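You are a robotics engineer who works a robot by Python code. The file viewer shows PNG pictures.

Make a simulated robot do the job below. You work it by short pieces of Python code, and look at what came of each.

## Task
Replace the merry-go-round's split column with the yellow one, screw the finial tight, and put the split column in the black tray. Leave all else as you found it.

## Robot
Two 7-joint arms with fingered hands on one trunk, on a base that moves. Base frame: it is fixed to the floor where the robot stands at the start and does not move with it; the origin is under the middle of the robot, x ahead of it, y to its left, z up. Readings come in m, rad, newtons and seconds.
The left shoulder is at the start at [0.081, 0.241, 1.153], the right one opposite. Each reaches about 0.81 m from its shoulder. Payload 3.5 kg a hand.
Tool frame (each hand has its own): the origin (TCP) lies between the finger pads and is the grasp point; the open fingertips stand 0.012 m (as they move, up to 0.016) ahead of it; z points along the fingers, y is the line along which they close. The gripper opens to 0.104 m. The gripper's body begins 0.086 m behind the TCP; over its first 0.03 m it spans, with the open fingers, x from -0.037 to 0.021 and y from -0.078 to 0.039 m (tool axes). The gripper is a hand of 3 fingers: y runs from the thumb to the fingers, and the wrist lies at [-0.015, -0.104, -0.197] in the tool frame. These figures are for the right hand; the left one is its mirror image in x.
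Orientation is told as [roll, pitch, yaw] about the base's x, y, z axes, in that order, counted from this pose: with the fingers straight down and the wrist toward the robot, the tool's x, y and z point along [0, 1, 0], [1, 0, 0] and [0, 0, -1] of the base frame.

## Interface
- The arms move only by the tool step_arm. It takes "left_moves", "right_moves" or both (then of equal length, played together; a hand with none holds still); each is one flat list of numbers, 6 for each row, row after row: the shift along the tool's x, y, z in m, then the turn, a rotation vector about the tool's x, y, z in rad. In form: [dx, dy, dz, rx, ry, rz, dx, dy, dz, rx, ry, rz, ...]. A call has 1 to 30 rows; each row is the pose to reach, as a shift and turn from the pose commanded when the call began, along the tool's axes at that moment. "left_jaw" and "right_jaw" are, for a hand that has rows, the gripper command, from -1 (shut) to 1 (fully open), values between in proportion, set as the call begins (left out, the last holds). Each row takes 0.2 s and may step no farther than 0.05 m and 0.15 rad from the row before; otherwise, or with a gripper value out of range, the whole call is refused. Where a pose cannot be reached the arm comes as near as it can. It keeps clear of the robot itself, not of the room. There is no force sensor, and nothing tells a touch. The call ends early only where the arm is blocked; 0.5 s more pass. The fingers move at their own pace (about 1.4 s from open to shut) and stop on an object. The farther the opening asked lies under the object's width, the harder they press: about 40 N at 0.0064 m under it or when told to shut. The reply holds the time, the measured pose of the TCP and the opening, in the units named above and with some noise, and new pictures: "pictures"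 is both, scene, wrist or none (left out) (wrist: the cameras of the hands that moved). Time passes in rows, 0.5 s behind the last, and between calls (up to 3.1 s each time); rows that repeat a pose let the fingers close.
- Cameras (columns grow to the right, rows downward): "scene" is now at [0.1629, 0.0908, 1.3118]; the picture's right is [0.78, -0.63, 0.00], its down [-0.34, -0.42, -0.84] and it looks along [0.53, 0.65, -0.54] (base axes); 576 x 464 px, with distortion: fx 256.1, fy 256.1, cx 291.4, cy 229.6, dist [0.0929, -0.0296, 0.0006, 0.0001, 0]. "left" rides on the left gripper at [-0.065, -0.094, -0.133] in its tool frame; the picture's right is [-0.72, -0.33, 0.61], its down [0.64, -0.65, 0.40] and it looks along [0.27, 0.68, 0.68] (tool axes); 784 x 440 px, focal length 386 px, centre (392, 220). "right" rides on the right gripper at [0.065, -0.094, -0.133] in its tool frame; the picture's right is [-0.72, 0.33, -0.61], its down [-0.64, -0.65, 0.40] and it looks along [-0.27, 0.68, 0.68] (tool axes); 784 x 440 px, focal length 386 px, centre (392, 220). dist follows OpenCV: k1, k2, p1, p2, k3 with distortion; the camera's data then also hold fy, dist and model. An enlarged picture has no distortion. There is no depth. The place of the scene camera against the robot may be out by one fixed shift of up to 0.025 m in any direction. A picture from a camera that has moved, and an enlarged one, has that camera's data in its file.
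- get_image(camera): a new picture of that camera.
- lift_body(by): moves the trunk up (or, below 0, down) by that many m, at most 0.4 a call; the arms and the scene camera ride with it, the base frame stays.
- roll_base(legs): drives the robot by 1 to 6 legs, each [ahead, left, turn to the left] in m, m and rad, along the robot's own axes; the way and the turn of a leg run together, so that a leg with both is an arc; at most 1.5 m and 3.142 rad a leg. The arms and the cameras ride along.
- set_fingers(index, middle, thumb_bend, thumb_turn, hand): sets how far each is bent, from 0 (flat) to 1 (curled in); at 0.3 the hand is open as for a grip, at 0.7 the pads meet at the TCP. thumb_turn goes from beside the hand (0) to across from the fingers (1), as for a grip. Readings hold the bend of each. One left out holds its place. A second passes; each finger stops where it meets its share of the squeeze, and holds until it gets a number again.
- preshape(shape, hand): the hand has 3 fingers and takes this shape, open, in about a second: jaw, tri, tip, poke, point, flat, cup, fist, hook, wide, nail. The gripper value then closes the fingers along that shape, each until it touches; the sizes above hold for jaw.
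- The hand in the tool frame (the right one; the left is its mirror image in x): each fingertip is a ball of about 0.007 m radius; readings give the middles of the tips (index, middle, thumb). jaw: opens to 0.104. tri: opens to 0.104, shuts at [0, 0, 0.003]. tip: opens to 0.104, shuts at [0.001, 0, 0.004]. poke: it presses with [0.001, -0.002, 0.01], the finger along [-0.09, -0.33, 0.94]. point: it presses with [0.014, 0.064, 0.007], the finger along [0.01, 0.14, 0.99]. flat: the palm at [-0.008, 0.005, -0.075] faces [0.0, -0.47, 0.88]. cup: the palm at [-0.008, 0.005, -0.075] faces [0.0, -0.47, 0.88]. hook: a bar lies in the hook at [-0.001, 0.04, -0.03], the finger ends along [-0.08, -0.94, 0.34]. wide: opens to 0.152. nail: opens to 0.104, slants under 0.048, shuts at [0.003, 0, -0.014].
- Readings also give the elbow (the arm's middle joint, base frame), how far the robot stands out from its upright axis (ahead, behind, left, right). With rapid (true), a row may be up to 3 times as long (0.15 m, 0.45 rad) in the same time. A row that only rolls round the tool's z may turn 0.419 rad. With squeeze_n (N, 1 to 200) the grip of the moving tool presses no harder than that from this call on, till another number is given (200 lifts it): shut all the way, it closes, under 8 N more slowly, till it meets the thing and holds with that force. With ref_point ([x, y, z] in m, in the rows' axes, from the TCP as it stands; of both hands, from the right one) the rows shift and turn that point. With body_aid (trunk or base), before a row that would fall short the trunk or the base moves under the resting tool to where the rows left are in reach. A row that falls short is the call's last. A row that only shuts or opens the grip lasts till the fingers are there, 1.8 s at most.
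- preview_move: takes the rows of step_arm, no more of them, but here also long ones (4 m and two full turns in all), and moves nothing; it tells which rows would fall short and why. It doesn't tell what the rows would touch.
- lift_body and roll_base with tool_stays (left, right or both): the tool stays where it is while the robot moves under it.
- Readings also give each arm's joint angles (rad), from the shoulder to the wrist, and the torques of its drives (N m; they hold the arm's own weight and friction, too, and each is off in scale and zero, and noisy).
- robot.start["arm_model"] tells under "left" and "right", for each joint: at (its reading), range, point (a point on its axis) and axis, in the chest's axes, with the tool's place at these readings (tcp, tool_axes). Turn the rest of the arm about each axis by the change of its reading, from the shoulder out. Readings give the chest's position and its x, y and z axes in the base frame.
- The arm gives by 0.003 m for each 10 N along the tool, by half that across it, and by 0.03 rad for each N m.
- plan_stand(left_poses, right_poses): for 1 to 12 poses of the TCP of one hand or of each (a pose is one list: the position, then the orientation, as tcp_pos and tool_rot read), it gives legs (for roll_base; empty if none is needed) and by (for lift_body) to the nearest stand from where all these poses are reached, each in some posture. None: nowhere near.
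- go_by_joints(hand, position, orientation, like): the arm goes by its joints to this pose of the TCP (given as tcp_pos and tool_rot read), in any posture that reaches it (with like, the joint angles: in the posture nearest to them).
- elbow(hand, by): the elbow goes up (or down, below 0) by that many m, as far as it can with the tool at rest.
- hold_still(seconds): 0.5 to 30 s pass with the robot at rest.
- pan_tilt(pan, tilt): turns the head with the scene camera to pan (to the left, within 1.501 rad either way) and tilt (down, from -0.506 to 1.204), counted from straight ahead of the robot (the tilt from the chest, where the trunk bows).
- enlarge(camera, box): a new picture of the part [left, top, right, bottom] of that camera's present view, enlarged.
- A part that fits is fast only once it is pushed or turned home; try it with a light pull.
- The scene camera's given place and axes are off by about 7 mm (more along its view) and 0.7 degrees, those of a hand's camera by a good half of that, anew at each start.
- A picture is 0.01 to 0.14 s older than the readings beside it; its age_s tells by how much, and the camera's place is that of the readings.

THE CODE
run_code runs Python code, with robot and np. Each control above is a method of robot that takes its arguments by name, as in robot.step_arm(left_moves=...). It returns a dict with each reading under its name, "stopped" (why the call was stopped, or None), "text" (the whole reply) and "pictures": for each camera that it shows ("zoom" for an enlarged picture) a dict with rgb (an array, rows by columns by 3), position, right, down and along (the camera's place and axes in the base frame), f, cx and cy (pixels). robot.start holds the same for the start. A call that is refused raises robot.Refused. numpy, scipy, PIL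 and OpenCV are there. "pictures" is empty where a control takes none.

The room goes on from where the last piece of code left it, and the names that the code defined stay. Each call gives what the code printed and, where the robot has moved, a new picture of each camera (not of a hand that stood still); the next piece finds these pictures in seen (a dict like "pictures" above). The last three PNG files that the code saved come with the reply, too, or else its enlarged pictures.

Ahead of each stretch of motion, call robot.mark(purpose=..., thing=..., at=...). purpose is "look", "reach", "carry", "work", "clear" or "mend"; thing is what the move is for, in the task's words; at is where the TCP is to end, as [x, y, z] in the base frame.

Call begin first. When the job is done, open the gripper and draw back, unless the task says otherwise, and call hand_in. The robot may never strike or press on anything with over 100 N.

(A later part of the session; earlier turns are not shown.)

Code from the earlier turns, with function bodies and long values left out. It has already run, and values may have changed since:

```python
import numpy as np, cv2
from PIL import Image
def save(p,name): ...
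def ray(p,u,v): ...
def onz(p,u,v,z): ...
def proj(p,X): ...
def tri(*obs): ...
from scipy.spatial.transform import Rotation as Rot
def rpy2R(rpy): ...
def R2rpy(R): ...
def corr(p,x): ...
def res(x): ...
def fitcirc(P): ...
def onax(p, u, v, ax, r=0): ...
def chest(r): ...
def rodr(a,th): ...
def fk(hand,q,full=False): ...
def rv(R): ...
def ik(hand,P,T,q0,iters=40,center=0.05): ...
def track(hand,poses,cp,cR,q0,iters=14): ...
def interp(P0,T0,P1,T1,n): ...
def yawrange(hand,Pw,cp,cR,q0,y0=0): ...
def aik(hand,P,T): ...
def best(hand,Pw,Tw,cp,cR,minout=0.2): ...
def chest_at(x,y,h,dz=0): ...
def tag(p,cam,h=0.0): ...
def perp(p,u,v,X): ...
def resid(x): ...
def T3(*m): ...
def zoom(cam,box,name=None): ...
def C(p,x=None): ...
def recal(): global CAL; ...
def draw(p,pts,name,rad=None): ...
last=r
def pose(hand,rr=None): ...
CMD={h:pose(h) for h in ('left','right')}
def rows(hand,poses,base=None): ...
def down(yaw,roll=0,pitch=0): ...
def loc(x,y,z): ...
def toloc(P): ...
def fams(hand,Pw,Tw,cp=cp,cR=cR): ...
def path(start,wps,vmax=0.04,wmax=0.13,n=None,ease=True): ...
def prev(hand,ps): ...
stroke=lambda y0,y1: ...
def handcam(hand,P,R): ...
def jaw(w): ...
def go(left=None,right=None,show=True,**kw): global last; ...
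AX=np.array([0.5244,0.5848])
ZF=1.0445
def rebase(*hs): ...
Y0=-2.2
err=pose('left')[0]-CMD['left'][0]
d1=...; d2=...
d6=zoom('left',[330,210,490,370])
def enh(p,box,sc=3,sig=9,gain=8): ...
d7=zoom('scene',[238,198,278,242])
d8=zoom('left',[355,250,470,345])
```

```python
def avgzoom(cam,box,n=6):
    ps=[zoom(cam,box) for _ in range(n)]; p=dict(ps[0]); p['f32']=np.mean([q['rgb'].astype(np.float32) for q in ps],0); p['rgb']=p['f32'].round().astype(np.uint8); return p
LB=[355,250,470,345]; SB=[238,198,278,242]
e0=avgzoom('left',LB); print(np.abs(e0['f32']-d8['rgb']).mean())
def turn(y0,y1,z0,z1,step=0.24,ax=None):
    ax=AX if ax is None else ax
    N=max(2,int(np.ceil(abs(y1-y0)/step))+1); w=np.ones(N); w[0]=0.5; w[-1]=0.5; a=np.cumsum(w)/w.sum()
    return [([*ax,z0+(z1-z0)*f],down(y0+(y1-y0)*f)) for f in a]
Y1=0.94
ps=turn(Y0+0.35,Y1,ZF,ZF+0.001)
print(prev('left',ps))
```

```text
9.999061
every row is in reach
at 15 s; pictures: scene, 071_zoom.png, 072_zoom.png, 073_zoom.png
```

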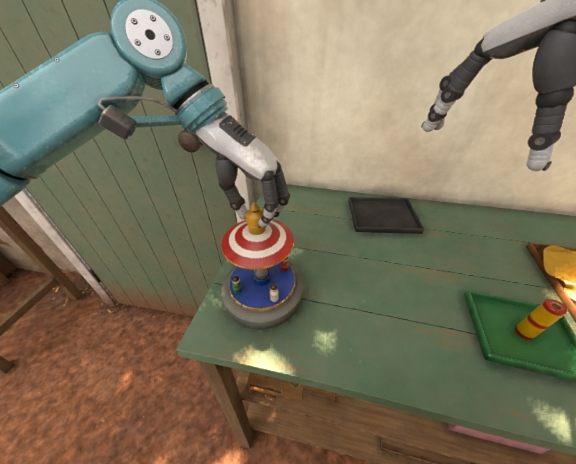

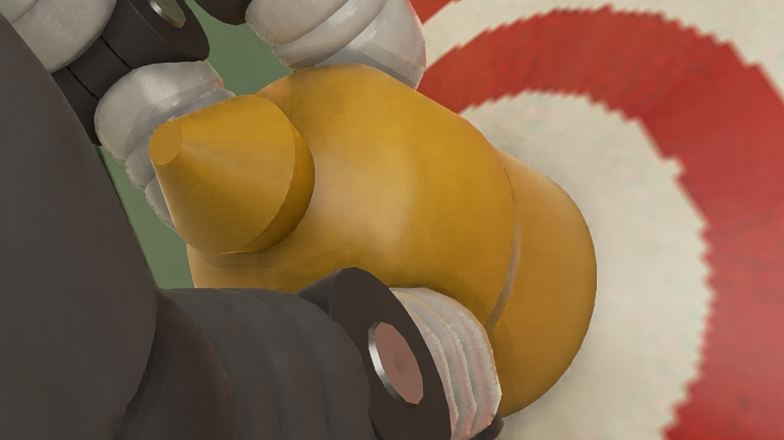

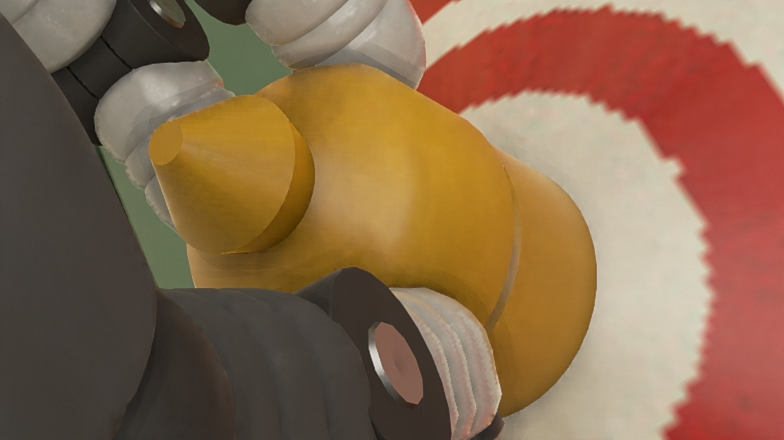

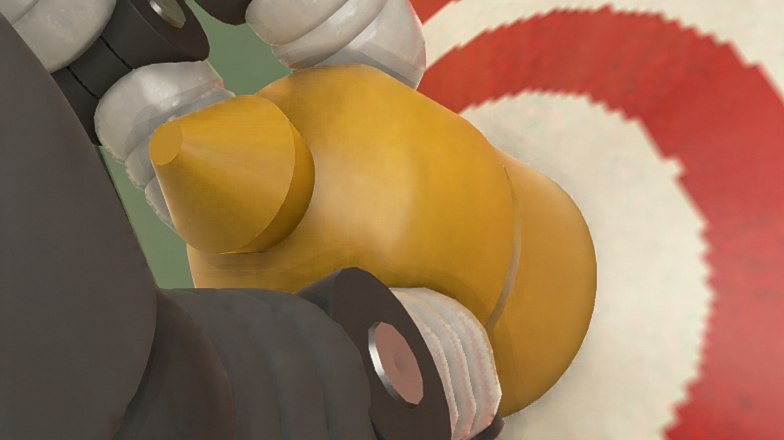

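```python
try:
    rr=go(left=ps)
except robot.Refused as e:
    print('refused',e); ps=turn(Y0+0.35,Y1,ZF,ZF+0.001,step=0.145); rr=go(left=ps)
e1=zoom('left',LB,'a.png'); e2=zoom('scene',SB,'b.png'); e3=zoom('right',[0,0,220,225],'c.png')
```

```text
left t 17.9 pos [0.5264 0.5846 1.0451] err mm [ 2.  -0.2 -0.4] rot err [ 0.006  0.003 -0.003] w 0.0171 
   q [2.218, 0.159, -1.817, 1.681, 1.567, -1.84, 2.337] tau [12.56, 1.59, 5.2, -0.67, -0.21, -0.96, 0.05] 
   tips [[-0.0083, 0.0146, 0.0039], [0.0118, 0.0155, 0.0044], [-0.0007, -0.0178, 0.0032]]
at 18 s; pictures: scene, left, a.png, b.png, c.png
```

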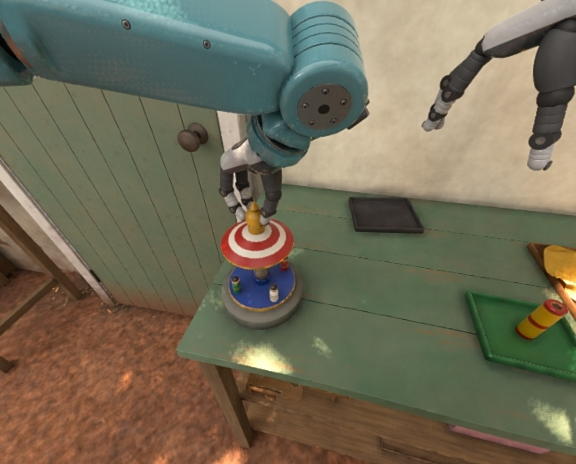

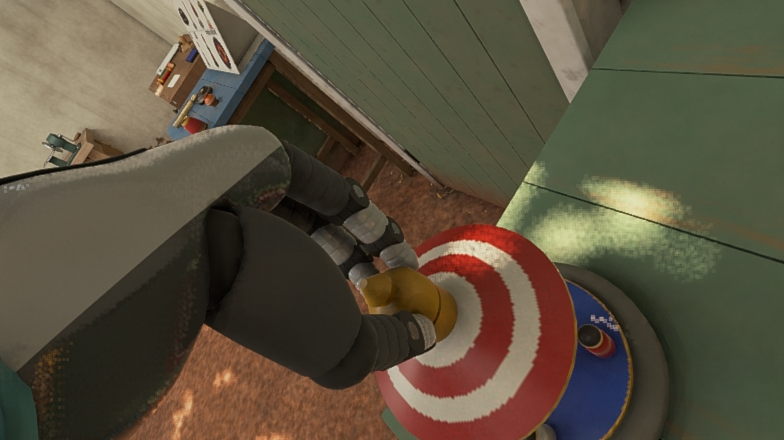

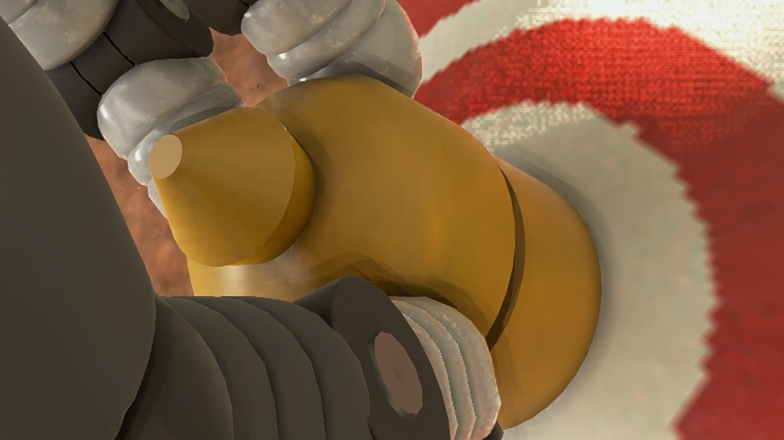

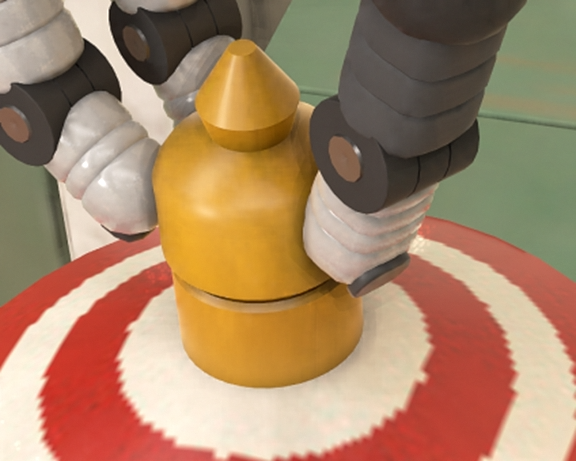

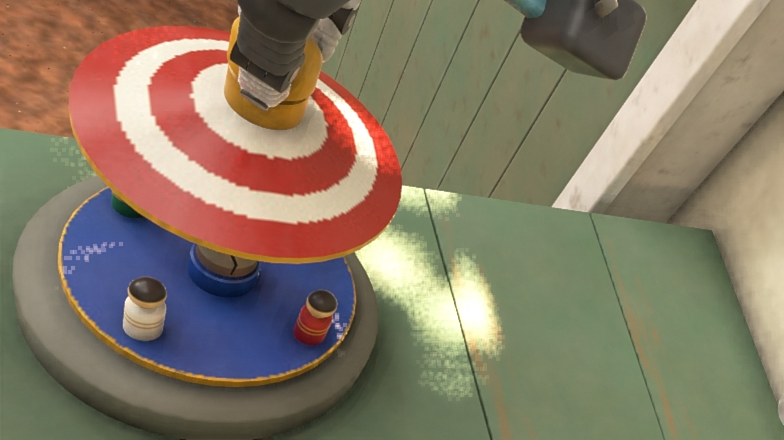

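```python
print(last['robot x, y, heading'],last['chest position'])
print('tip now',T3((e1,166,156),(e2,243,47)),'tip before',T3((d8,166,143),(d7,247,51)))
def intool(hand,X): P,R=pose(hand); return R.T@(np.array(X)-P)
print(intool('left',T3((e1,166,156),(e2,243,47))[0]))
robot.mark(purpose='work',thing='finial',at=[*map(float,AX),ZF+0.001])
ps=[CMD['left']]+turn(Y1,Y0,ZF+0.001,ZF+0.001,step=0.39)
rr=go(left=ps,left_jaw=jaw(0.048))
g0=zoom('left',LB,'a.png'); g1=zoom('scene',SB,'b.png')
```

```text
[0.1597, 0.2445, 0.609] [0.2084, 0.2799, 1.1546]
tip now (array([0.5239, 0.5843, 1.0669]), [0.0, 0.0]) tip before (array([0.5237, 0.5839, 1.067 ]), [0.0002, 0.0002])
[ 0.0026 -0.0002 -0.0217]
left t 21.6 pos [0.5241 0.5847 1.0456] err mm [-0.3 -0.1  0.1] rot err [-0.003 -0.002 -0.003] w 0.0486 
   q [1.843, 0.403, -1.419, 1.251, 2.227, -1.602, -1.267] tau [14.13, -0.74, 5.03, 0.78, 0.41, 0.12, 0.17] 
   tips [[-0.006, 0.0308, 0.0041], [0.0106, 0.0305, 0.0037], [0.0004, -0.0324, 0.0034]]
at 22 s; pictures: scene, left, a.png, b.png
```

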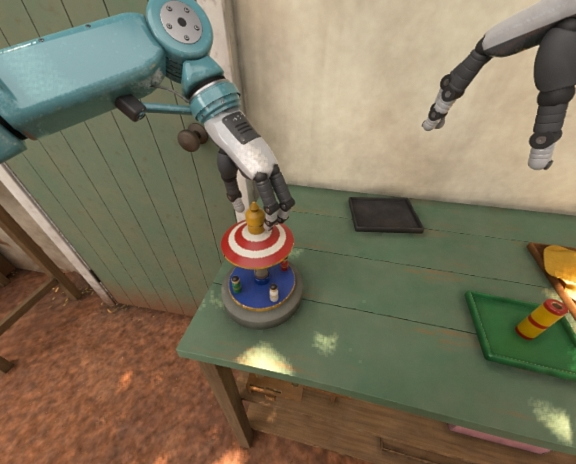

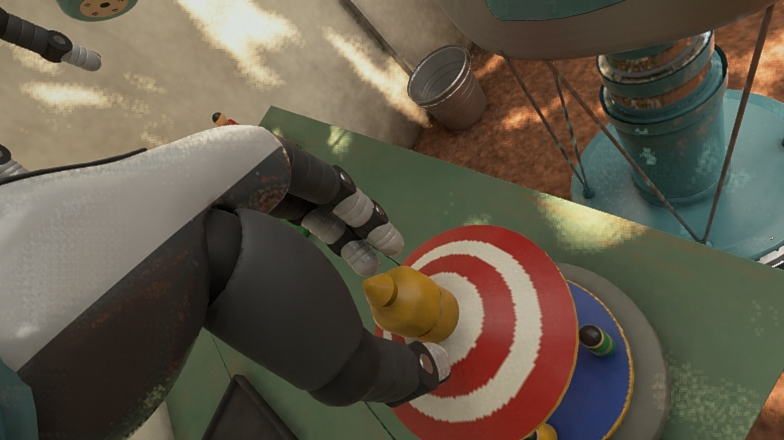

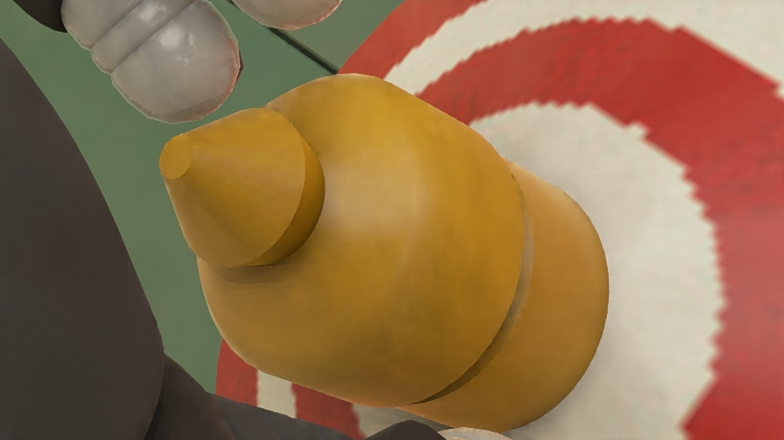

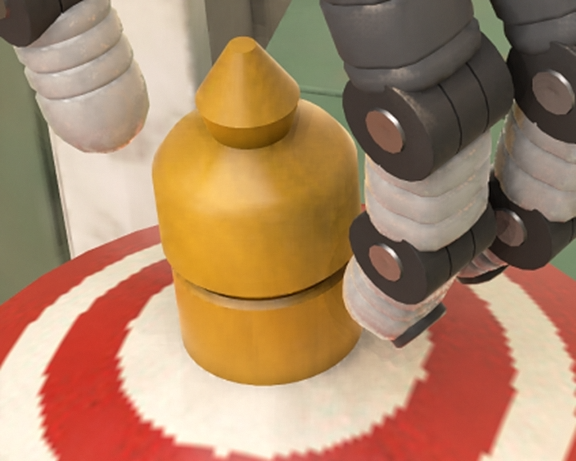

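```python
def turn2(y0,y1,P0,P1,step=0.26):
    N=max(2,int(np.ceil(abs(y1-y0)/step))+1); w=np.ones(N); w[0]=0.5; w[-1]=0.5; a=np.cumsum(w)/w.sum()
    return [(np.array(P0)+(np.array(P1)-np.array(P0))*f,down(y0+(y1-y0)*f)) for f in a]
rr=go(left=[CMD['left']],left_jaw=-1,squeeze_n=30)
rr=go(left=turn2(Y0,Y1,[*AX,ZF+0.001],[AX[0]-0.0015,AX[1],ZF+0.0038]))
e4=zoom('left',LB,'a.png'); e5=zoom('scene',SB,'b.png'); e6=zoom('right',[0,0,220,225],'c.png')
```

```text
left t 23.4 pos [0.5229 0.5854 1.0433] err mm [-1.5  0.6 -2.2] rot err [-0.001  0.     0.002] w 0.0216 
   q [1.843, 0.405, -1.421, 1.253, 2.225, -1.6, -1.264] tau [14.09, 0.12, 5.66, 0.26, 0.59, 0.29, 0.08] 
   tips [[-0.0062, 0.0171, 0.0033], [0.0111, 0.0165, 0.0043], [0.0001, -0.0176, 0.0035]]
left t 26.5 pos [0.5258 0.5836 1.046 ] err mm [ 2.9 -1.2 -2.3] rot err [ 0.007 -0.     0.003] w 0.0179 
   q [2.251, 0.154, -1.85, 1.689, 1.597, -1.81, 2.347] tau [14.06, 2.76, 4.91, -2.27, -0.61, -1.86, 0.11] 
   tips [[-0.0074, 0.0166, 0.0042], [0.0104, 0.016, 0.0045], [-0.0009, -0.0183, 0.0033]]
at 26 s; pictures: scene, left, a.png, b.png, c.png
```

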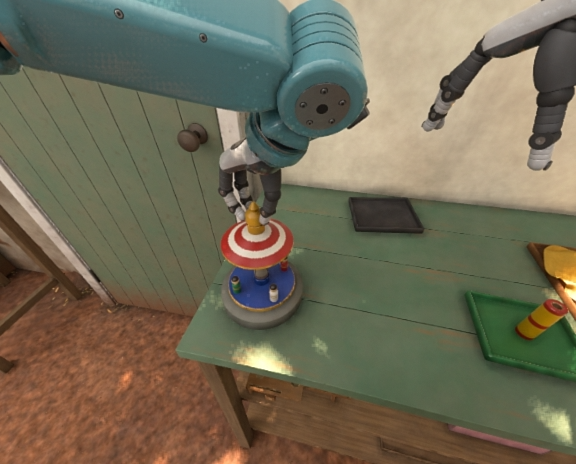

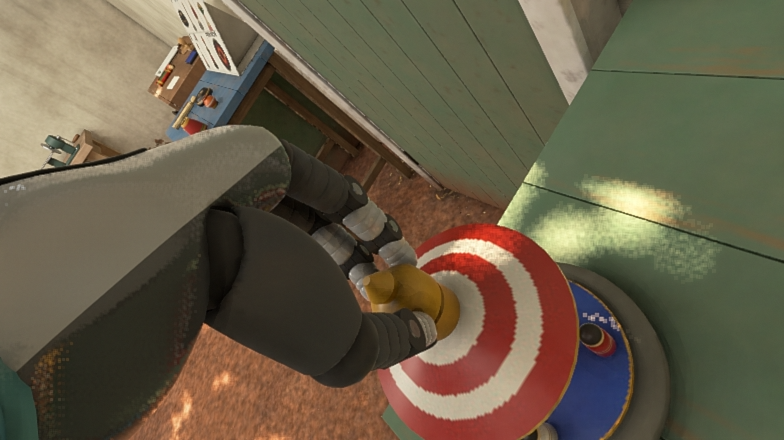

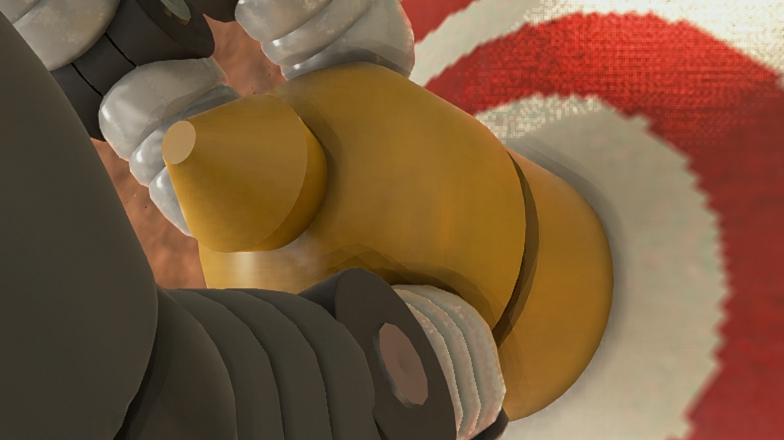

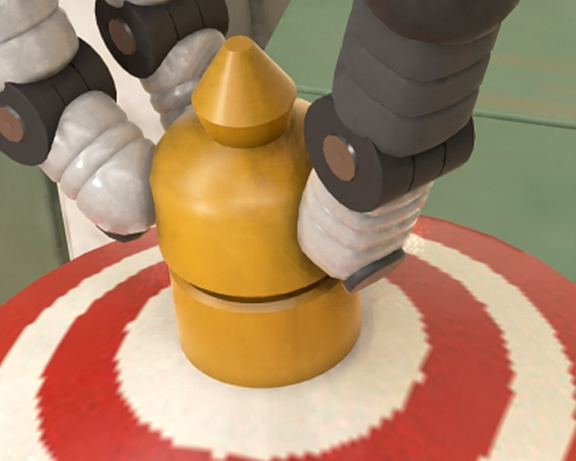

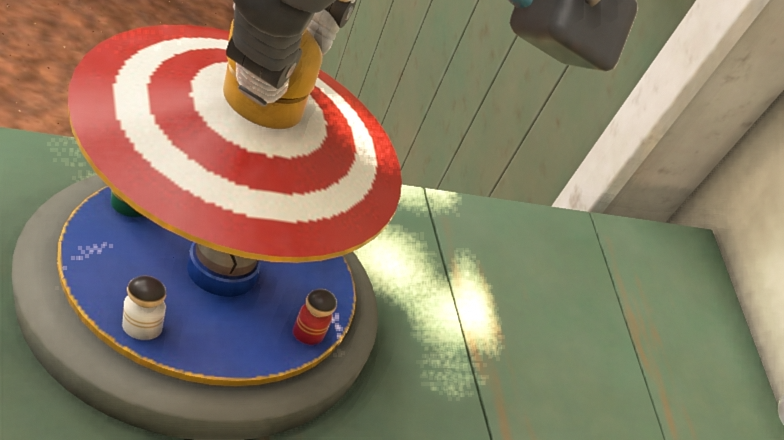

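```python
rr=go(left=[([AX[0]+0.0005,AX[1],ZF+0.006],down(Y1))])
e7=zoom('left',LB,'a.png'); e8=zoom('scene',SB,'b.png')
```

```text
left t 26.9 pos [0.5261 0.5836 1.0463] err mm [ 1.2 -1.2 -4.2] rot err [0.007 0.003 0.005] w 0.0179 
   q [2.251, 0.148, -1.85, 1.679, 1.6, -1.813, 2.34] tau [15.78, 2.9, 5.85, -3.65, -1.68, -1.55, 0.28] 
   tips [[-0.0074, 0.0166, 0.0042], [0.0104, 0.016, 0.0045], [-0.0009, -0.0183, 0.0033]]
at 27 s; pictures: scene, a.png, b.png
```

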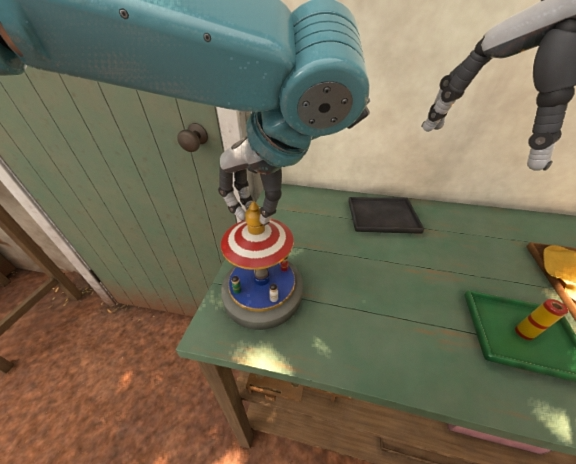

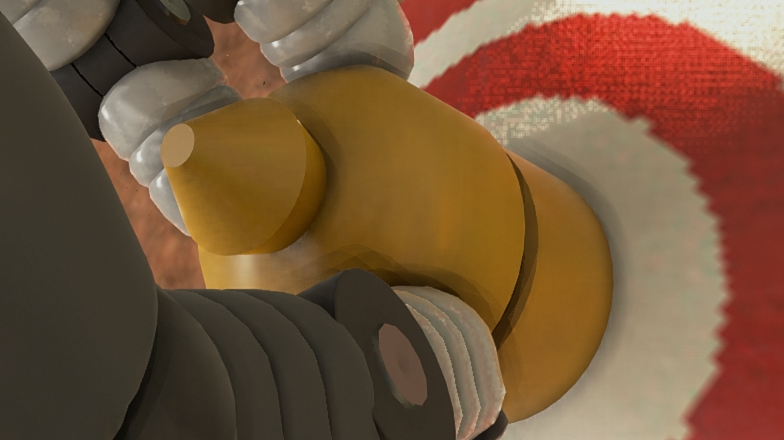

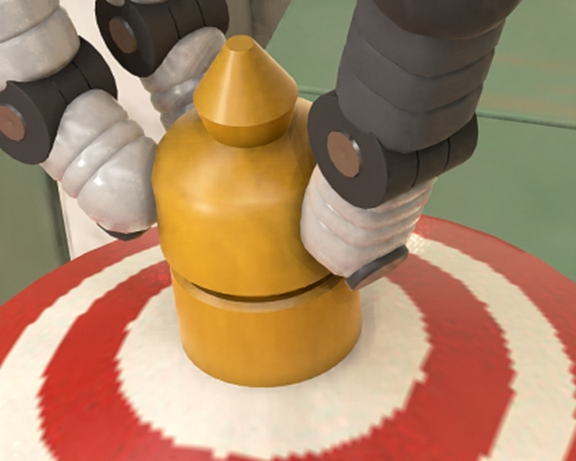

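```python
def stroke_off(zg,pre=0.0035):
    P0=CMD['left'][0]
    go(left=[(np.r_[AX,zg],down(Y1))]+turn2(Y1,Y0,[*AX,zg],[*AX,zg],step=0.39),left_jaw=jaw(0.048),show=False)
    go(left=[CMD['left']],left_jaw=-1,squeeze_n=30)
    go(left=turn2(Y0,Y1,[*AX,zg],[*AX,zg+pre]))
stroke_off(ZF+0.0016)
e9=zoom('left',LB,'a.png'); e10=zoom('scene',SB,'b.png')
```

```text
left t 31.3 pos [0.524  0.5842 1.0438] err mm [-0.4 -0.6 -2.3] rot err [ 0.002 -0.    -0.001] w 0.0173 
   q [1.847, 0.4, -1.44, 1.244, 2.232, -1.593, -1.278] tau [14.3, -0.17, 5.66, 0.74, 0.86, -0.16, 0.14] 
   tips [[-0.0076, 0.0165, 0.0038], [0.0117, 0.0146, 0.0032], [0.0034, -0.0174, 0.0016]]
left t 34.5 pos [0.5242 0.5847 1.0463] err mm [-0.2 -0.1 -3.3] rot err [ 0.001 -0.001  0.001] w 0.0172 
   q [2.286, 0.145, -1.895, 1.684, 1.632, -1.759, 2.339] tau [15.08, 2.26, 5.59, -3.43, -1.18, -1.1, 0.21] 
   tips [[-0.0008, 0.0175, 0.0037], [0.0113, 0.0135, 0.0044], [0.0021, -0.0177, 0.0035]]
at 34 s; pictures: scene, a.png, b.png
```

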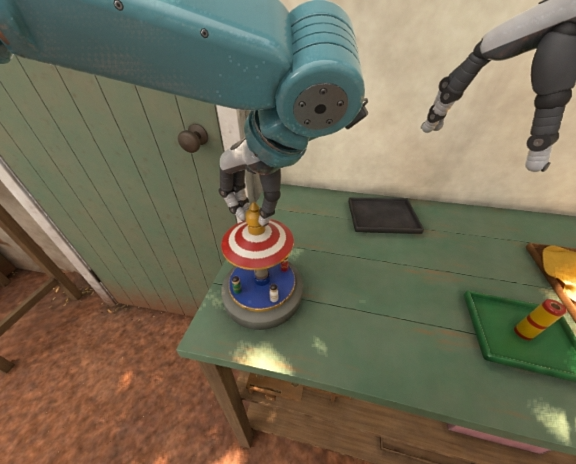

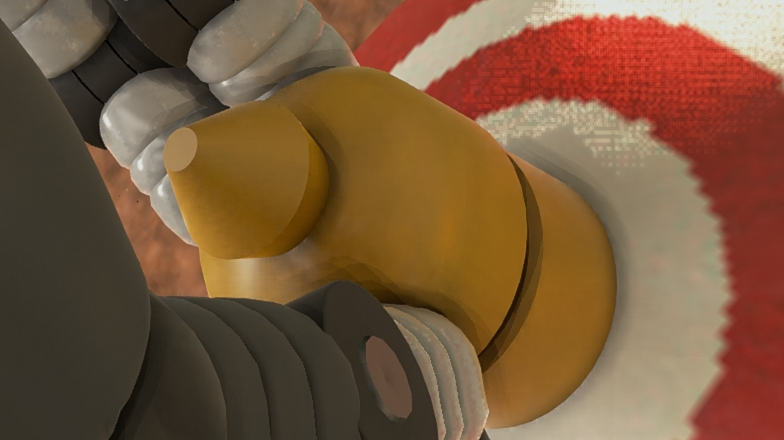

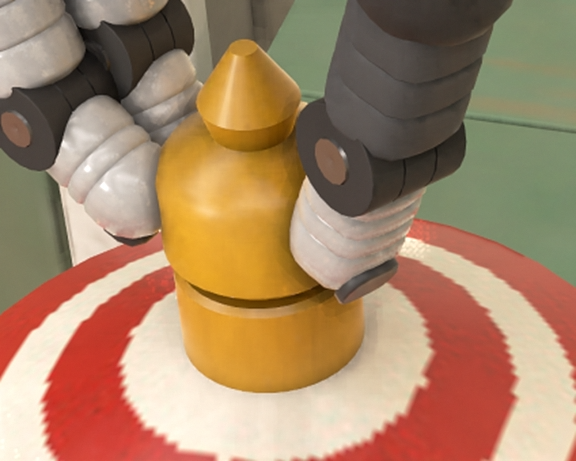

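```python
def shift(pa,pb,box):
    a=cv2.cvtColor(pa['rgb'],cv2.COLOR_RGB2LAB)[...,2].astype(np.float32); b=cv2.cvtColor(pb['rgb'],cv2.COLOR_RGB2LAB)[...,2].astype(np.float32)
    a=np.clip((a-140)/25,0,1); b=np.clip((b-140)/25,0,1)
    t=a[box[1]:box[3],box[0]:box[2]]; m=25
    y0=max(0,box[1]-m);x0=box[0]-m
    R=cv2.matchTemplate(b[y0:box[3]+m,x0:box[2]+m],t,cv2.TM_SQDIFF); j,i=np.unravel_index(R.argmin(),R.shape)
    sub=lambda l,c,r_:0.5*(l-r_)/(l-2*c+r_)
    return np.array([x0+i+sub(*R[j,i-1:i+2])-box[0],y0+j+sub(*R[j-1:j+2,i])-box[1]])
def rise(p):
    a=shift(d7,p,(205,35,295,100)); b=shift(d7,p,(215,365,330,400)); return (a-b).round(1),a.round(1),b.round(1)
for nm,p in dict(e2=e2,g1=g1,e5=e5,e8=e8,e10=e10).items(): print(nm,rise(p))
print(proj(C(d7),[*AX,1.0654])-proj(C(d7),[*AX,1.0664]))
Image.fromarray(np.vstack([cv2.resize(p['rgb'][265:335,160:380],None,fx=3,fy=3,interpolation=cv2.INTER_CUBIC) for p in (d7,e2,e5,e10)])).save('a.png')
```

```text
e2 (array([-0.2, -4.6]), array([-4.2, -4.8]), array([-4. , -0.2]))
g1 (array([-0.2, -5. ]), array([-4.1, -7.7]), array([-4. , -2.7]))
e5 (array([-1.4, -8.3]), array([-7.8, -8.3]), array([-6.4, -0.1]))
e8 (array([-0.9, -8.4]), array([-6.2, -9.2]), array([-5.4, -0.8]))
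e10 (array([-0.7, -9.4]), array([-2.9, -4.7]), array([-2.2,  4.7]))
[0.6213 5.7249]
at 34 s; pictures: a.png
```

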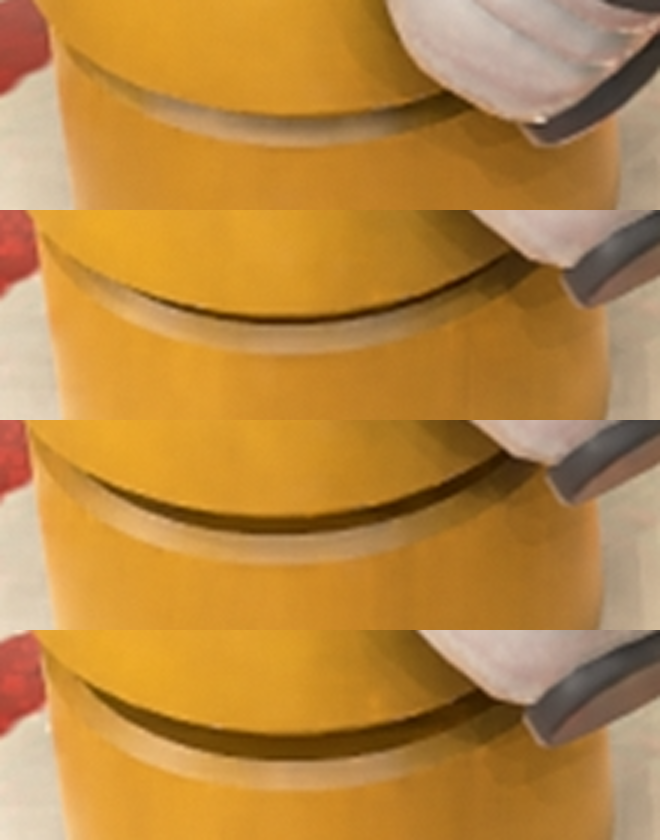

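```python
stroke_off(ZF+0.002,pre=0.003)
e11=zoom('left',LB,'a.png'); e12=zoom('scene',SB,'b.png'); print(rise(e12))
```

```text
left t 38.5 pos [0.5239 0.5845 1.0462] err mm [-0.5 -0.3 -0.3] rot err [-0.    -0.004  0.002] w 0.0211 
   q [1.862, 0.407, -1.459, 1.253, 2.251, -1.58, -1.279] tau [13.85, 0.43, 5.48, 0.08, 0.59, -0.1, 0.09] 
   tips [[-0.0066, 0.0172, 0.0037], [0.0113, 0.0163, 0.0038], [0.0001, -0.0202, 0.003]]
left t 41.8 pos [0.5232 0.5832 1.0483] err mm [-1.2 -1.6 -1.2] rot err [ 0.001 -0.001 -0.   ] w 0.015 
   q [2.307, 0.134, -1.922, 1.686, 1.653, -1.735, 2.339] tau [13.91, 2.98, 4.51, -4.32, -2.13, -0.78, 0.34] 
   tips [[-0.0037, 0.0195, 0.0041], [0.0106, 0.0087, 0.0026], [-0.0068, -0.017, 0.0013]]
Traceback (most recent call last):
  File "code45", line 3, in <module>
    e11=zoom('left',LB,'a.png'); e12=zoom('scene',SB,'b.png'); print(rise(e12))
                                                                     ~~~~^^^^^
  File "code44", line 11, in rise
    a=shift(d7,p,(205,35,295,100)); b=shift(d7,p,(215,365,330,400)); return (a-b).round(1),a.round(1),b.round(1)
  File "code44", line 9, in shift
    return np.array([x0+i+sub(*R[j,i-1:i+2])-box[0],y0+j+sub(*R[j-1:j+2,i])-box[1]])
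                                                         ~~~^^^^^^^^^^^^^^^
TypeError: shift.<locals>.<lambda>() missing 3 required positional arguments: 'l', 'c', and 'r_'
at 42 s; pictures: scene, a.png, b.png
```

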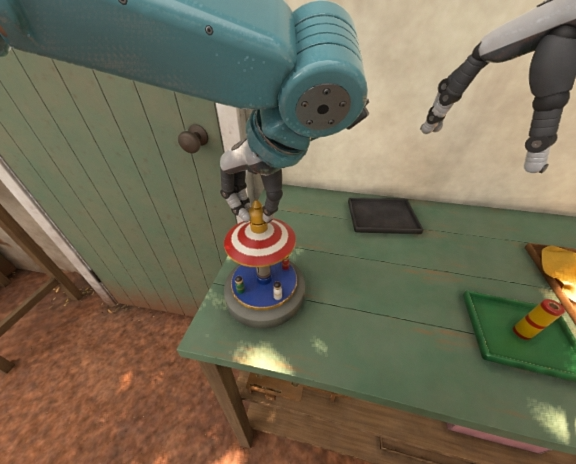

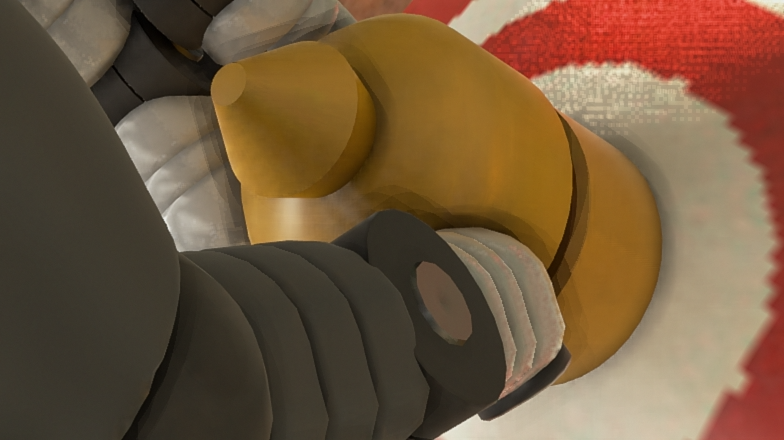

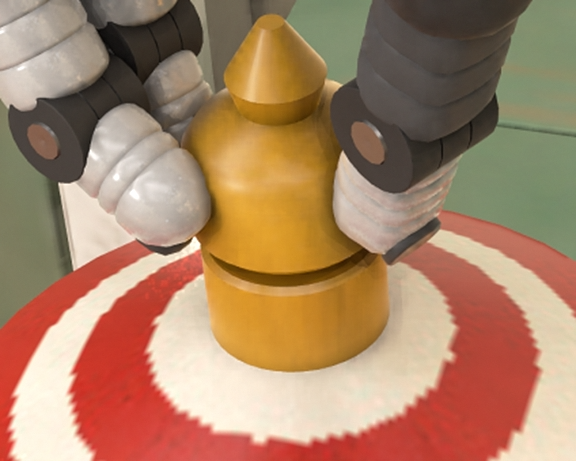

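```python
h1=zoom('scene',[215,170,305,330],'a.png'); h2=zoom('right',[0,0,220,225],'b.png'); h3=zoom('left',[330,150,700,440],'c.png')
print(T3((e11,228,84),(e12,270,22)), intool('left',T3((e11,228,84),(e12,270,22))[0]))
```

```text
(array([0.5292, 0.5839, 1.0702]), [0.0003, 0.0003]) [-0.006   0.0008 -0.0219]
at 42 s; pictures: a.png, b.png, c.png
```

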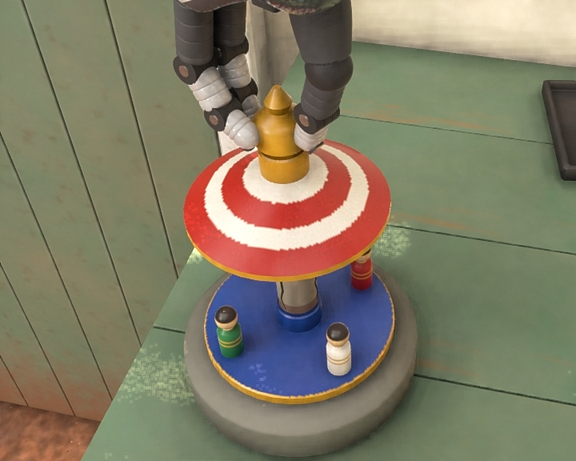

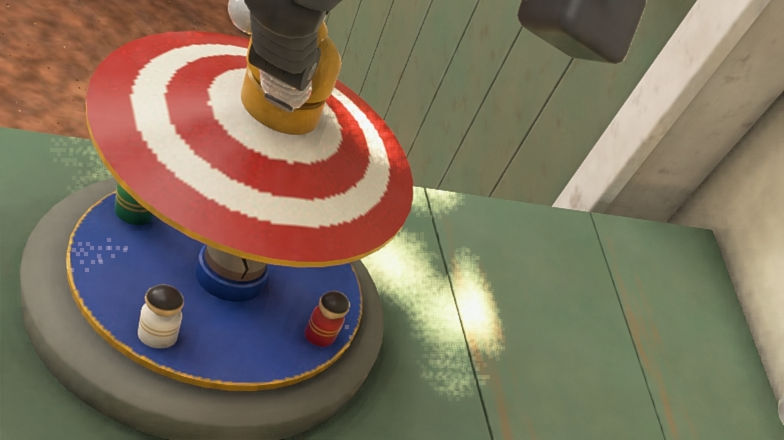

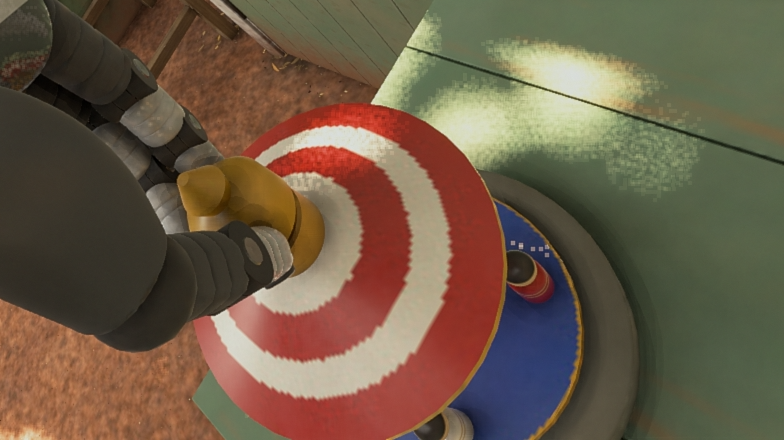

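```python
robot.mark(purpose='mend',thing='merry-go-round',at=[*map(float,AX),ZF+0.0015])
rr=go(left=[([*AX,ZF+0.003],down(Y1)),([*AX,ZF+0.0012],down(Y1))])
robot.mark(purpose='work',thing='finial',at=[0.528,0.584,ZF+0.0025])
GX=0.0015
def ontool(ax,z,yaw,g=(GX,0)):
    R=down(yaw); return (np.r_[ax,z]-R@np.array([g[0],g[1],0]),R)
A1=np.array([0.5285,0.584])
rr=go(left=[(np.r_[A1*0.5+AX*0.5,ZF+0.002],down(Y1)),(np.r_[A1,ZF+0.0025],down(Y1))],left_jaw=jaw(0.052))
h4=zoom('left',LB,'a.png'); h5=zoom('scene',SB,'b.png'); h6=zoom('scene',[215,170,305,330],'c.png')
```

```text
left t 42.4 pos [0.5229 0.5824 1.0468] err mm [-1.5 -2.4  1.1] rot err [ 0.008 -0.002 -0.002] w 0.0157 
   q [2.304, 0.131, -1.923, 1.689, 1.648, -1.735, 2.344] tau [12.1, 3.15, 2.85, -3.67, -2.04, -0.77, 0.38] 
   tips [[-0.0053, 0.0181, 0.0039], [0.0108, 0.0105, 0.0019], [0.0, -0.0182, 0.0029]]
left t 44.0 pos [0.5268 0.5837 1.0451] err mm [-1.7 -0.3 -1.9] rot err [ 0.002 -0.003  0.001] w 0.0519 
   q [2.297, 0.124, -1.923, 1.669, 1.646, -1.735, 2.334] tau [11.49, 2.25, 4.37, -1.53, -0.42, -0.48, 0.16] 
   tips [[-0.0065, 0.0329, 0.0041], [0.0111, 0.0339, 0.0042], [0.0, -0.0349, 0.0029]]
at 44 s; pictures: scene, left, a.png, b.png, c.png
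```

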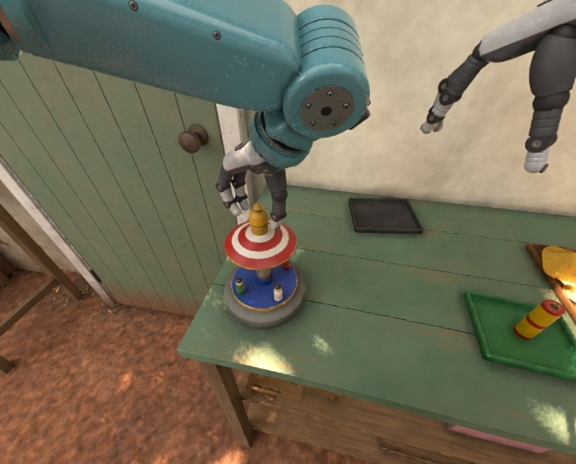

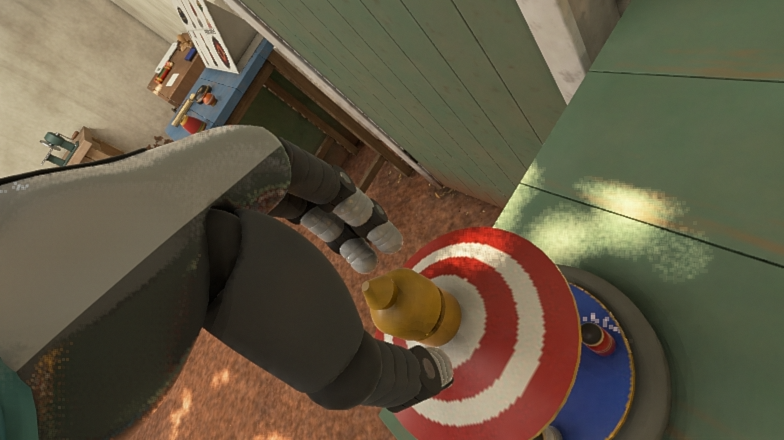

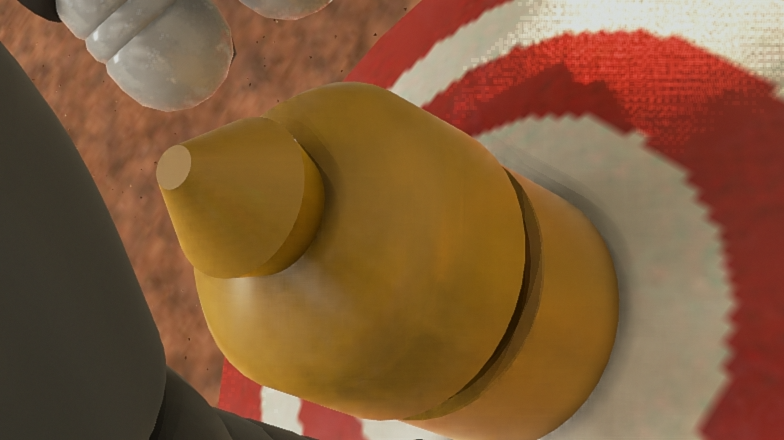

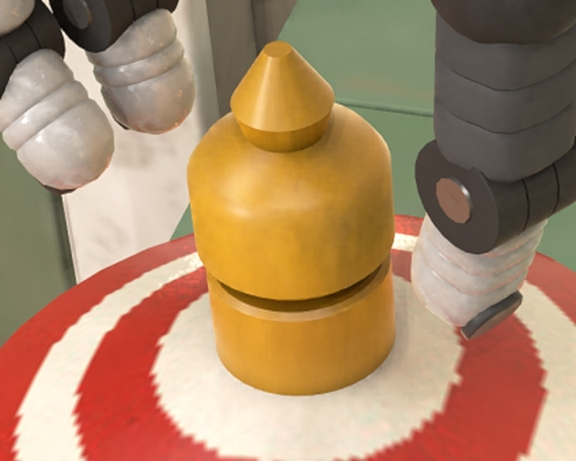

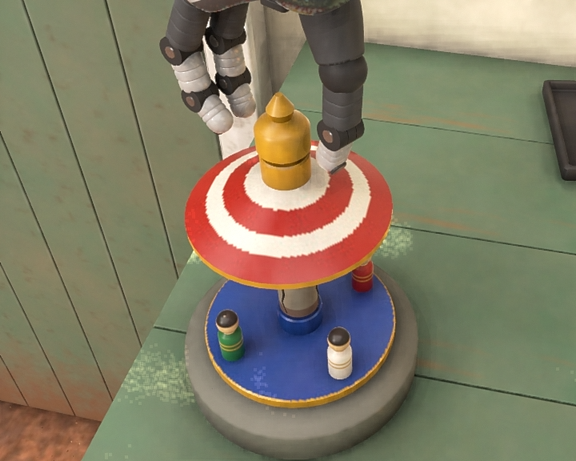

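```python
X,e=T3((h4,174,167),(h5,277,48)); print(X,e)
def figs(p,pts,z=0.9158): return [onz(C(p),u,v,z)[:2] for u,v in pts]
def yawof(p,w,g): a,b=figs(p,[w,g]); return np.degrees(np.arctan2(*(a-b)[::-1]))
print('deck yaw',yawof(d2,(327,341),(217,319)),yawof(h6,(339,339),(227,321)))
AX0=AX.copy(); AX=X[:2].copy(); rebase('left')
ZG=ZF+0.002
def turn3(y0,y1,z0,z1,step=0.26,ax=None,g=(GX,0)):
    ax=AX if ax is None else ax
    N=max(2,int(np.ceil(abs(y1-y0)/step))+1); w=np.ones(N); w[0]=0.5; w[-1]=0.5; a=np.cumsum(w)/w.sum()
    return [ontool(ax,z0+(z1-z0)*f,y0+(y1-y0)*f,g) for f in a]
try:
    rr=go(left=turn3(Y1,Y0,ZG,ZG,step=0.39))
except robot.Refused as e: print(e)
h7=zoom('left',LB,'a.png'); h8=zoom('scene',SB,'b.png')
```

```text
[0.5265 0.5801 1.0684] [0.0008, 0.0008]
deck yaw -68.23719946609471 -65.74710319810983
row 1 steps farther than a row can; nothing moved
at 44 s; pictures: scene, a.png, b.png
```

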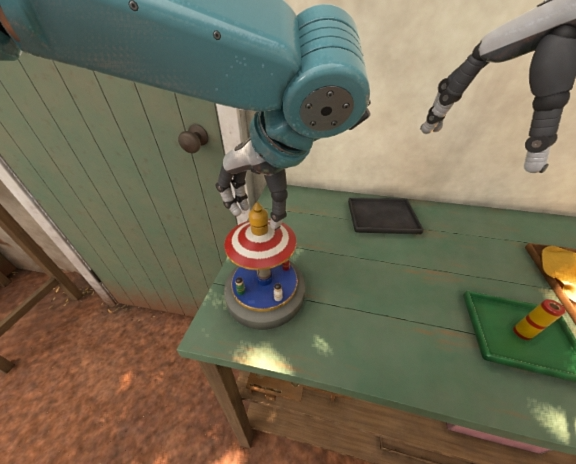

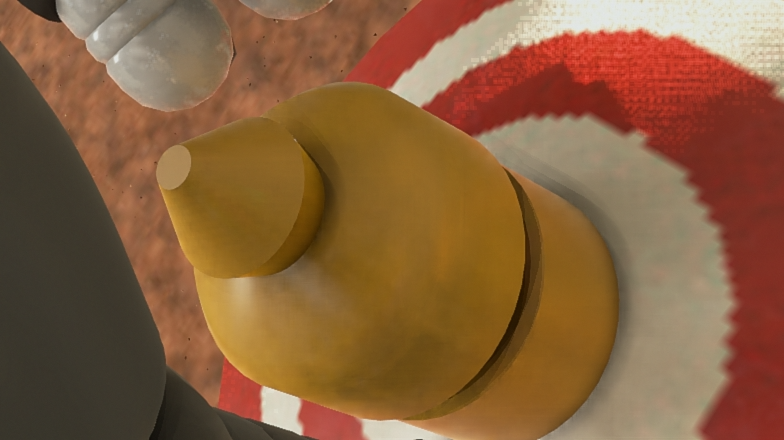

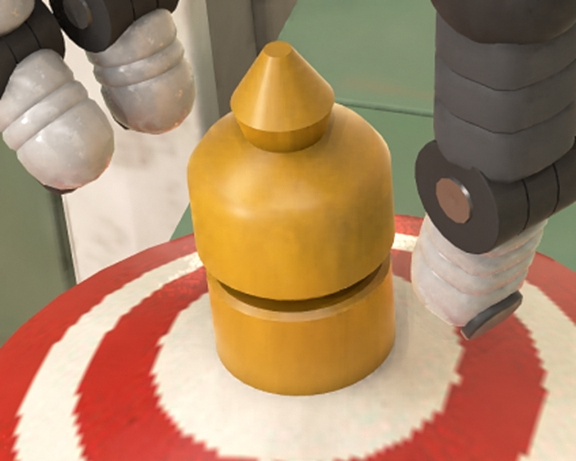

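```python
print(onz(C(h4),174,167,1.068),onz(C(h5),277,48,1.068))
AX=np.array([0.527,0.581])
def swing(y0,y1,z0,z1,ax=None,g=(GX,0)):
    ax=AX if ax is None else ax; sg=np.sign(y1-y0)
    return [ontool(ax,z0,y0+sg*0.13,g)]+[ontool(ax,z0+(z1-z0)*f,y0+sg*0.13+(y1-y0-sg*0.13)*f,g) for f in np.cumsum(w_:=np.r_[np.ones(int(np.ceil((abs(y1-y0)-0.13)/0.39-0.5))),0.5])/w_.sum()]
try:
    rr=go(left=swing(Y1,Y0,ZG,ZG))
except robot.Refused as e: print(e)
h7=zoom('left',LB,'a.png'); h8=zoom('scene',SB,'b.png')
```

```text
Traceback (most recent call last):
  File "code49", line 6
SyntaxError: assignment expression cannot be used in a comprehension iterable expression
at 44 s; pictures: none, as the robot has not moved
```

```python
print(onz(C(h4),174,167,1.068),onz(C(h5),277,48,1.068))
AX=np.array([0.527,0.581])
def swing(y0,y1,z0,z1,ax=None,g=(GX,0)):
    ax=AX if ax is None else ax; sg=np.sign(y1-y0)
    w=np.r_[np.ones(int(np.ceil((abs(y1-y0)-0.13)/0.39-0.5))),0.5]; fs=np.cumsum(w)/w.sum()
    return [ontool(ax,z0,y0+sg*0.13,g)]+[ontool(ax,z0+(z1-z0)*f,y0+sg*0.13+(y1-y0-sg*0.13)*f,g) for f in fs]
try:
    rr=go(left=swing(Y1,Y0,ZG,ZG))
except robot.Refused as e: print(e)
h7=zoom('left',LB,'a.png'); h8=zoom('scene',SB,'b.png')
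```

```text
[0.5266 0.5794 1.068 ] [0.5274 0.5816 1.068 ]
left t 47.1 pos [0.5271 0.5816 1.0485] err mm [1.6 0.6 2. ] rot err [-0.005  0.005  0.002] w 0.0519 
   q [1.873, 0.386, -1.477, 1.225, 2.271, -1.583, -1.285] tau [13.62, -0.49, 5.02, 0.18, 0.57, 0.09, 0.05] 
   tips [[-0.0065, 0.0329, 0.0041], [0.0111, 0.0339, 0.0042], [-0.0001, -0.0341, 0.0032]]
at 47 s; pictures: scene, left, a.png, b.png
```

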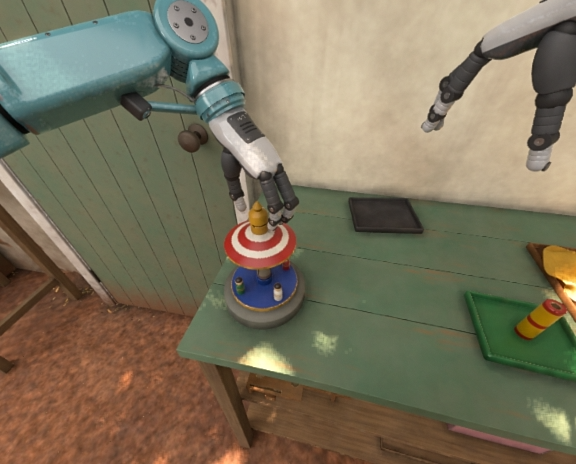

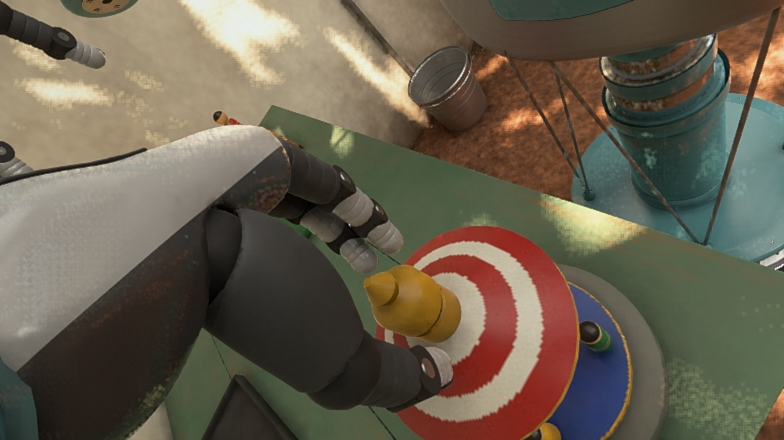

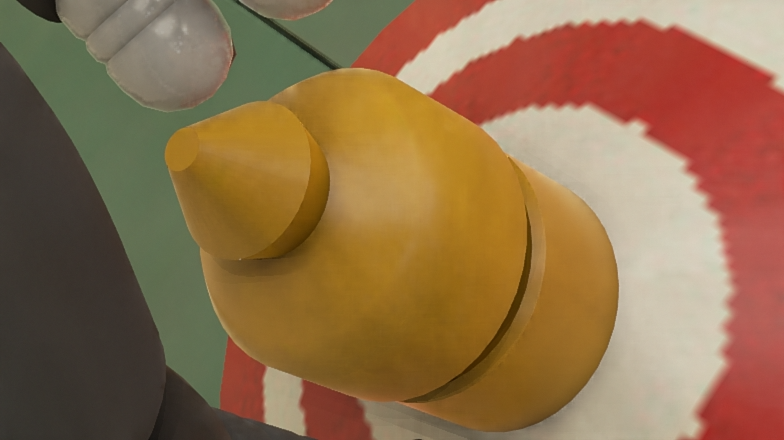

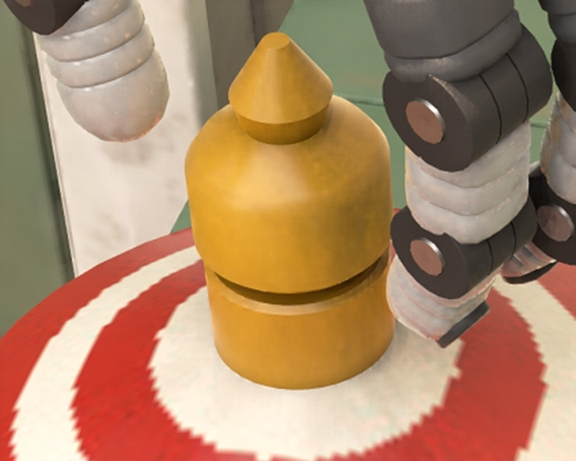

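```python
X,e=T3((h7,181,149),(h8,275,39)); print(X,e,intool('left',X))
CMD['left']=(CMD['left'][0]+[0.0017,0.0003,0.0019],Rot.from_rotvec([-0.002,0.003,-0.001]).as_matrix()@CMD['left'][1])
AX=(AX+X[:2])/2; print(AX)
rr=go(left=[ontool(AX,ZG+0.0005,Y0)],left_jaw=-1,squeeze_n=14)
rr=go(left=turn3(Y0,Y1,ZG+0.0005,ZG+0.0013))
h9=zoom('left',LB,'a.png'); h10=zoom('scene',SB,'b.png')
```

```text
[0.526 0.58  1.07 ] [0.0002, 0.0002] [-0.0012  0.0017 -0.0214]
[0.5265 0.5805]
left t 47.8 pos [0.526  0.5799 1.0461] err mm [ 1.  -0.6 -0.9] rot err [ 0.003 -0.002 -0.001] w 0.036 
   q [1.871, 0.4, -1.475, 1.253, 2.264, -1.571, -1.278] tau [13.58, -0.07, 5.03, -0.05, 0.55, -0.01, 0.09] 
   tips [[-0.0062, 0.0241, 0.0042], [0.0111, 0.025, 0.0042], [0.0003, -0.0268, 0.0029]]
left t 51.1 pos [0.5295 0.5813 1.0467] err mm [ 1.5  0.8 -1.1] rot err [-0.    -0.011 -0.001] w 0.0191 
   q [2.335, 0.113, -1.944, 1.669, 1.674, -1.707, 2.335] tau [11.86, 0.9, 4.84, -1.32, 0.64, -0.94, -0.01] 
   tips [[-0.0067, 0.0137, 0.0048], [0.0105, 0.0173, 0.0038], [-0.0014, -0.0194, 0.0034]]
at 51 s; pictures: scene, left, a.png, b.png
```

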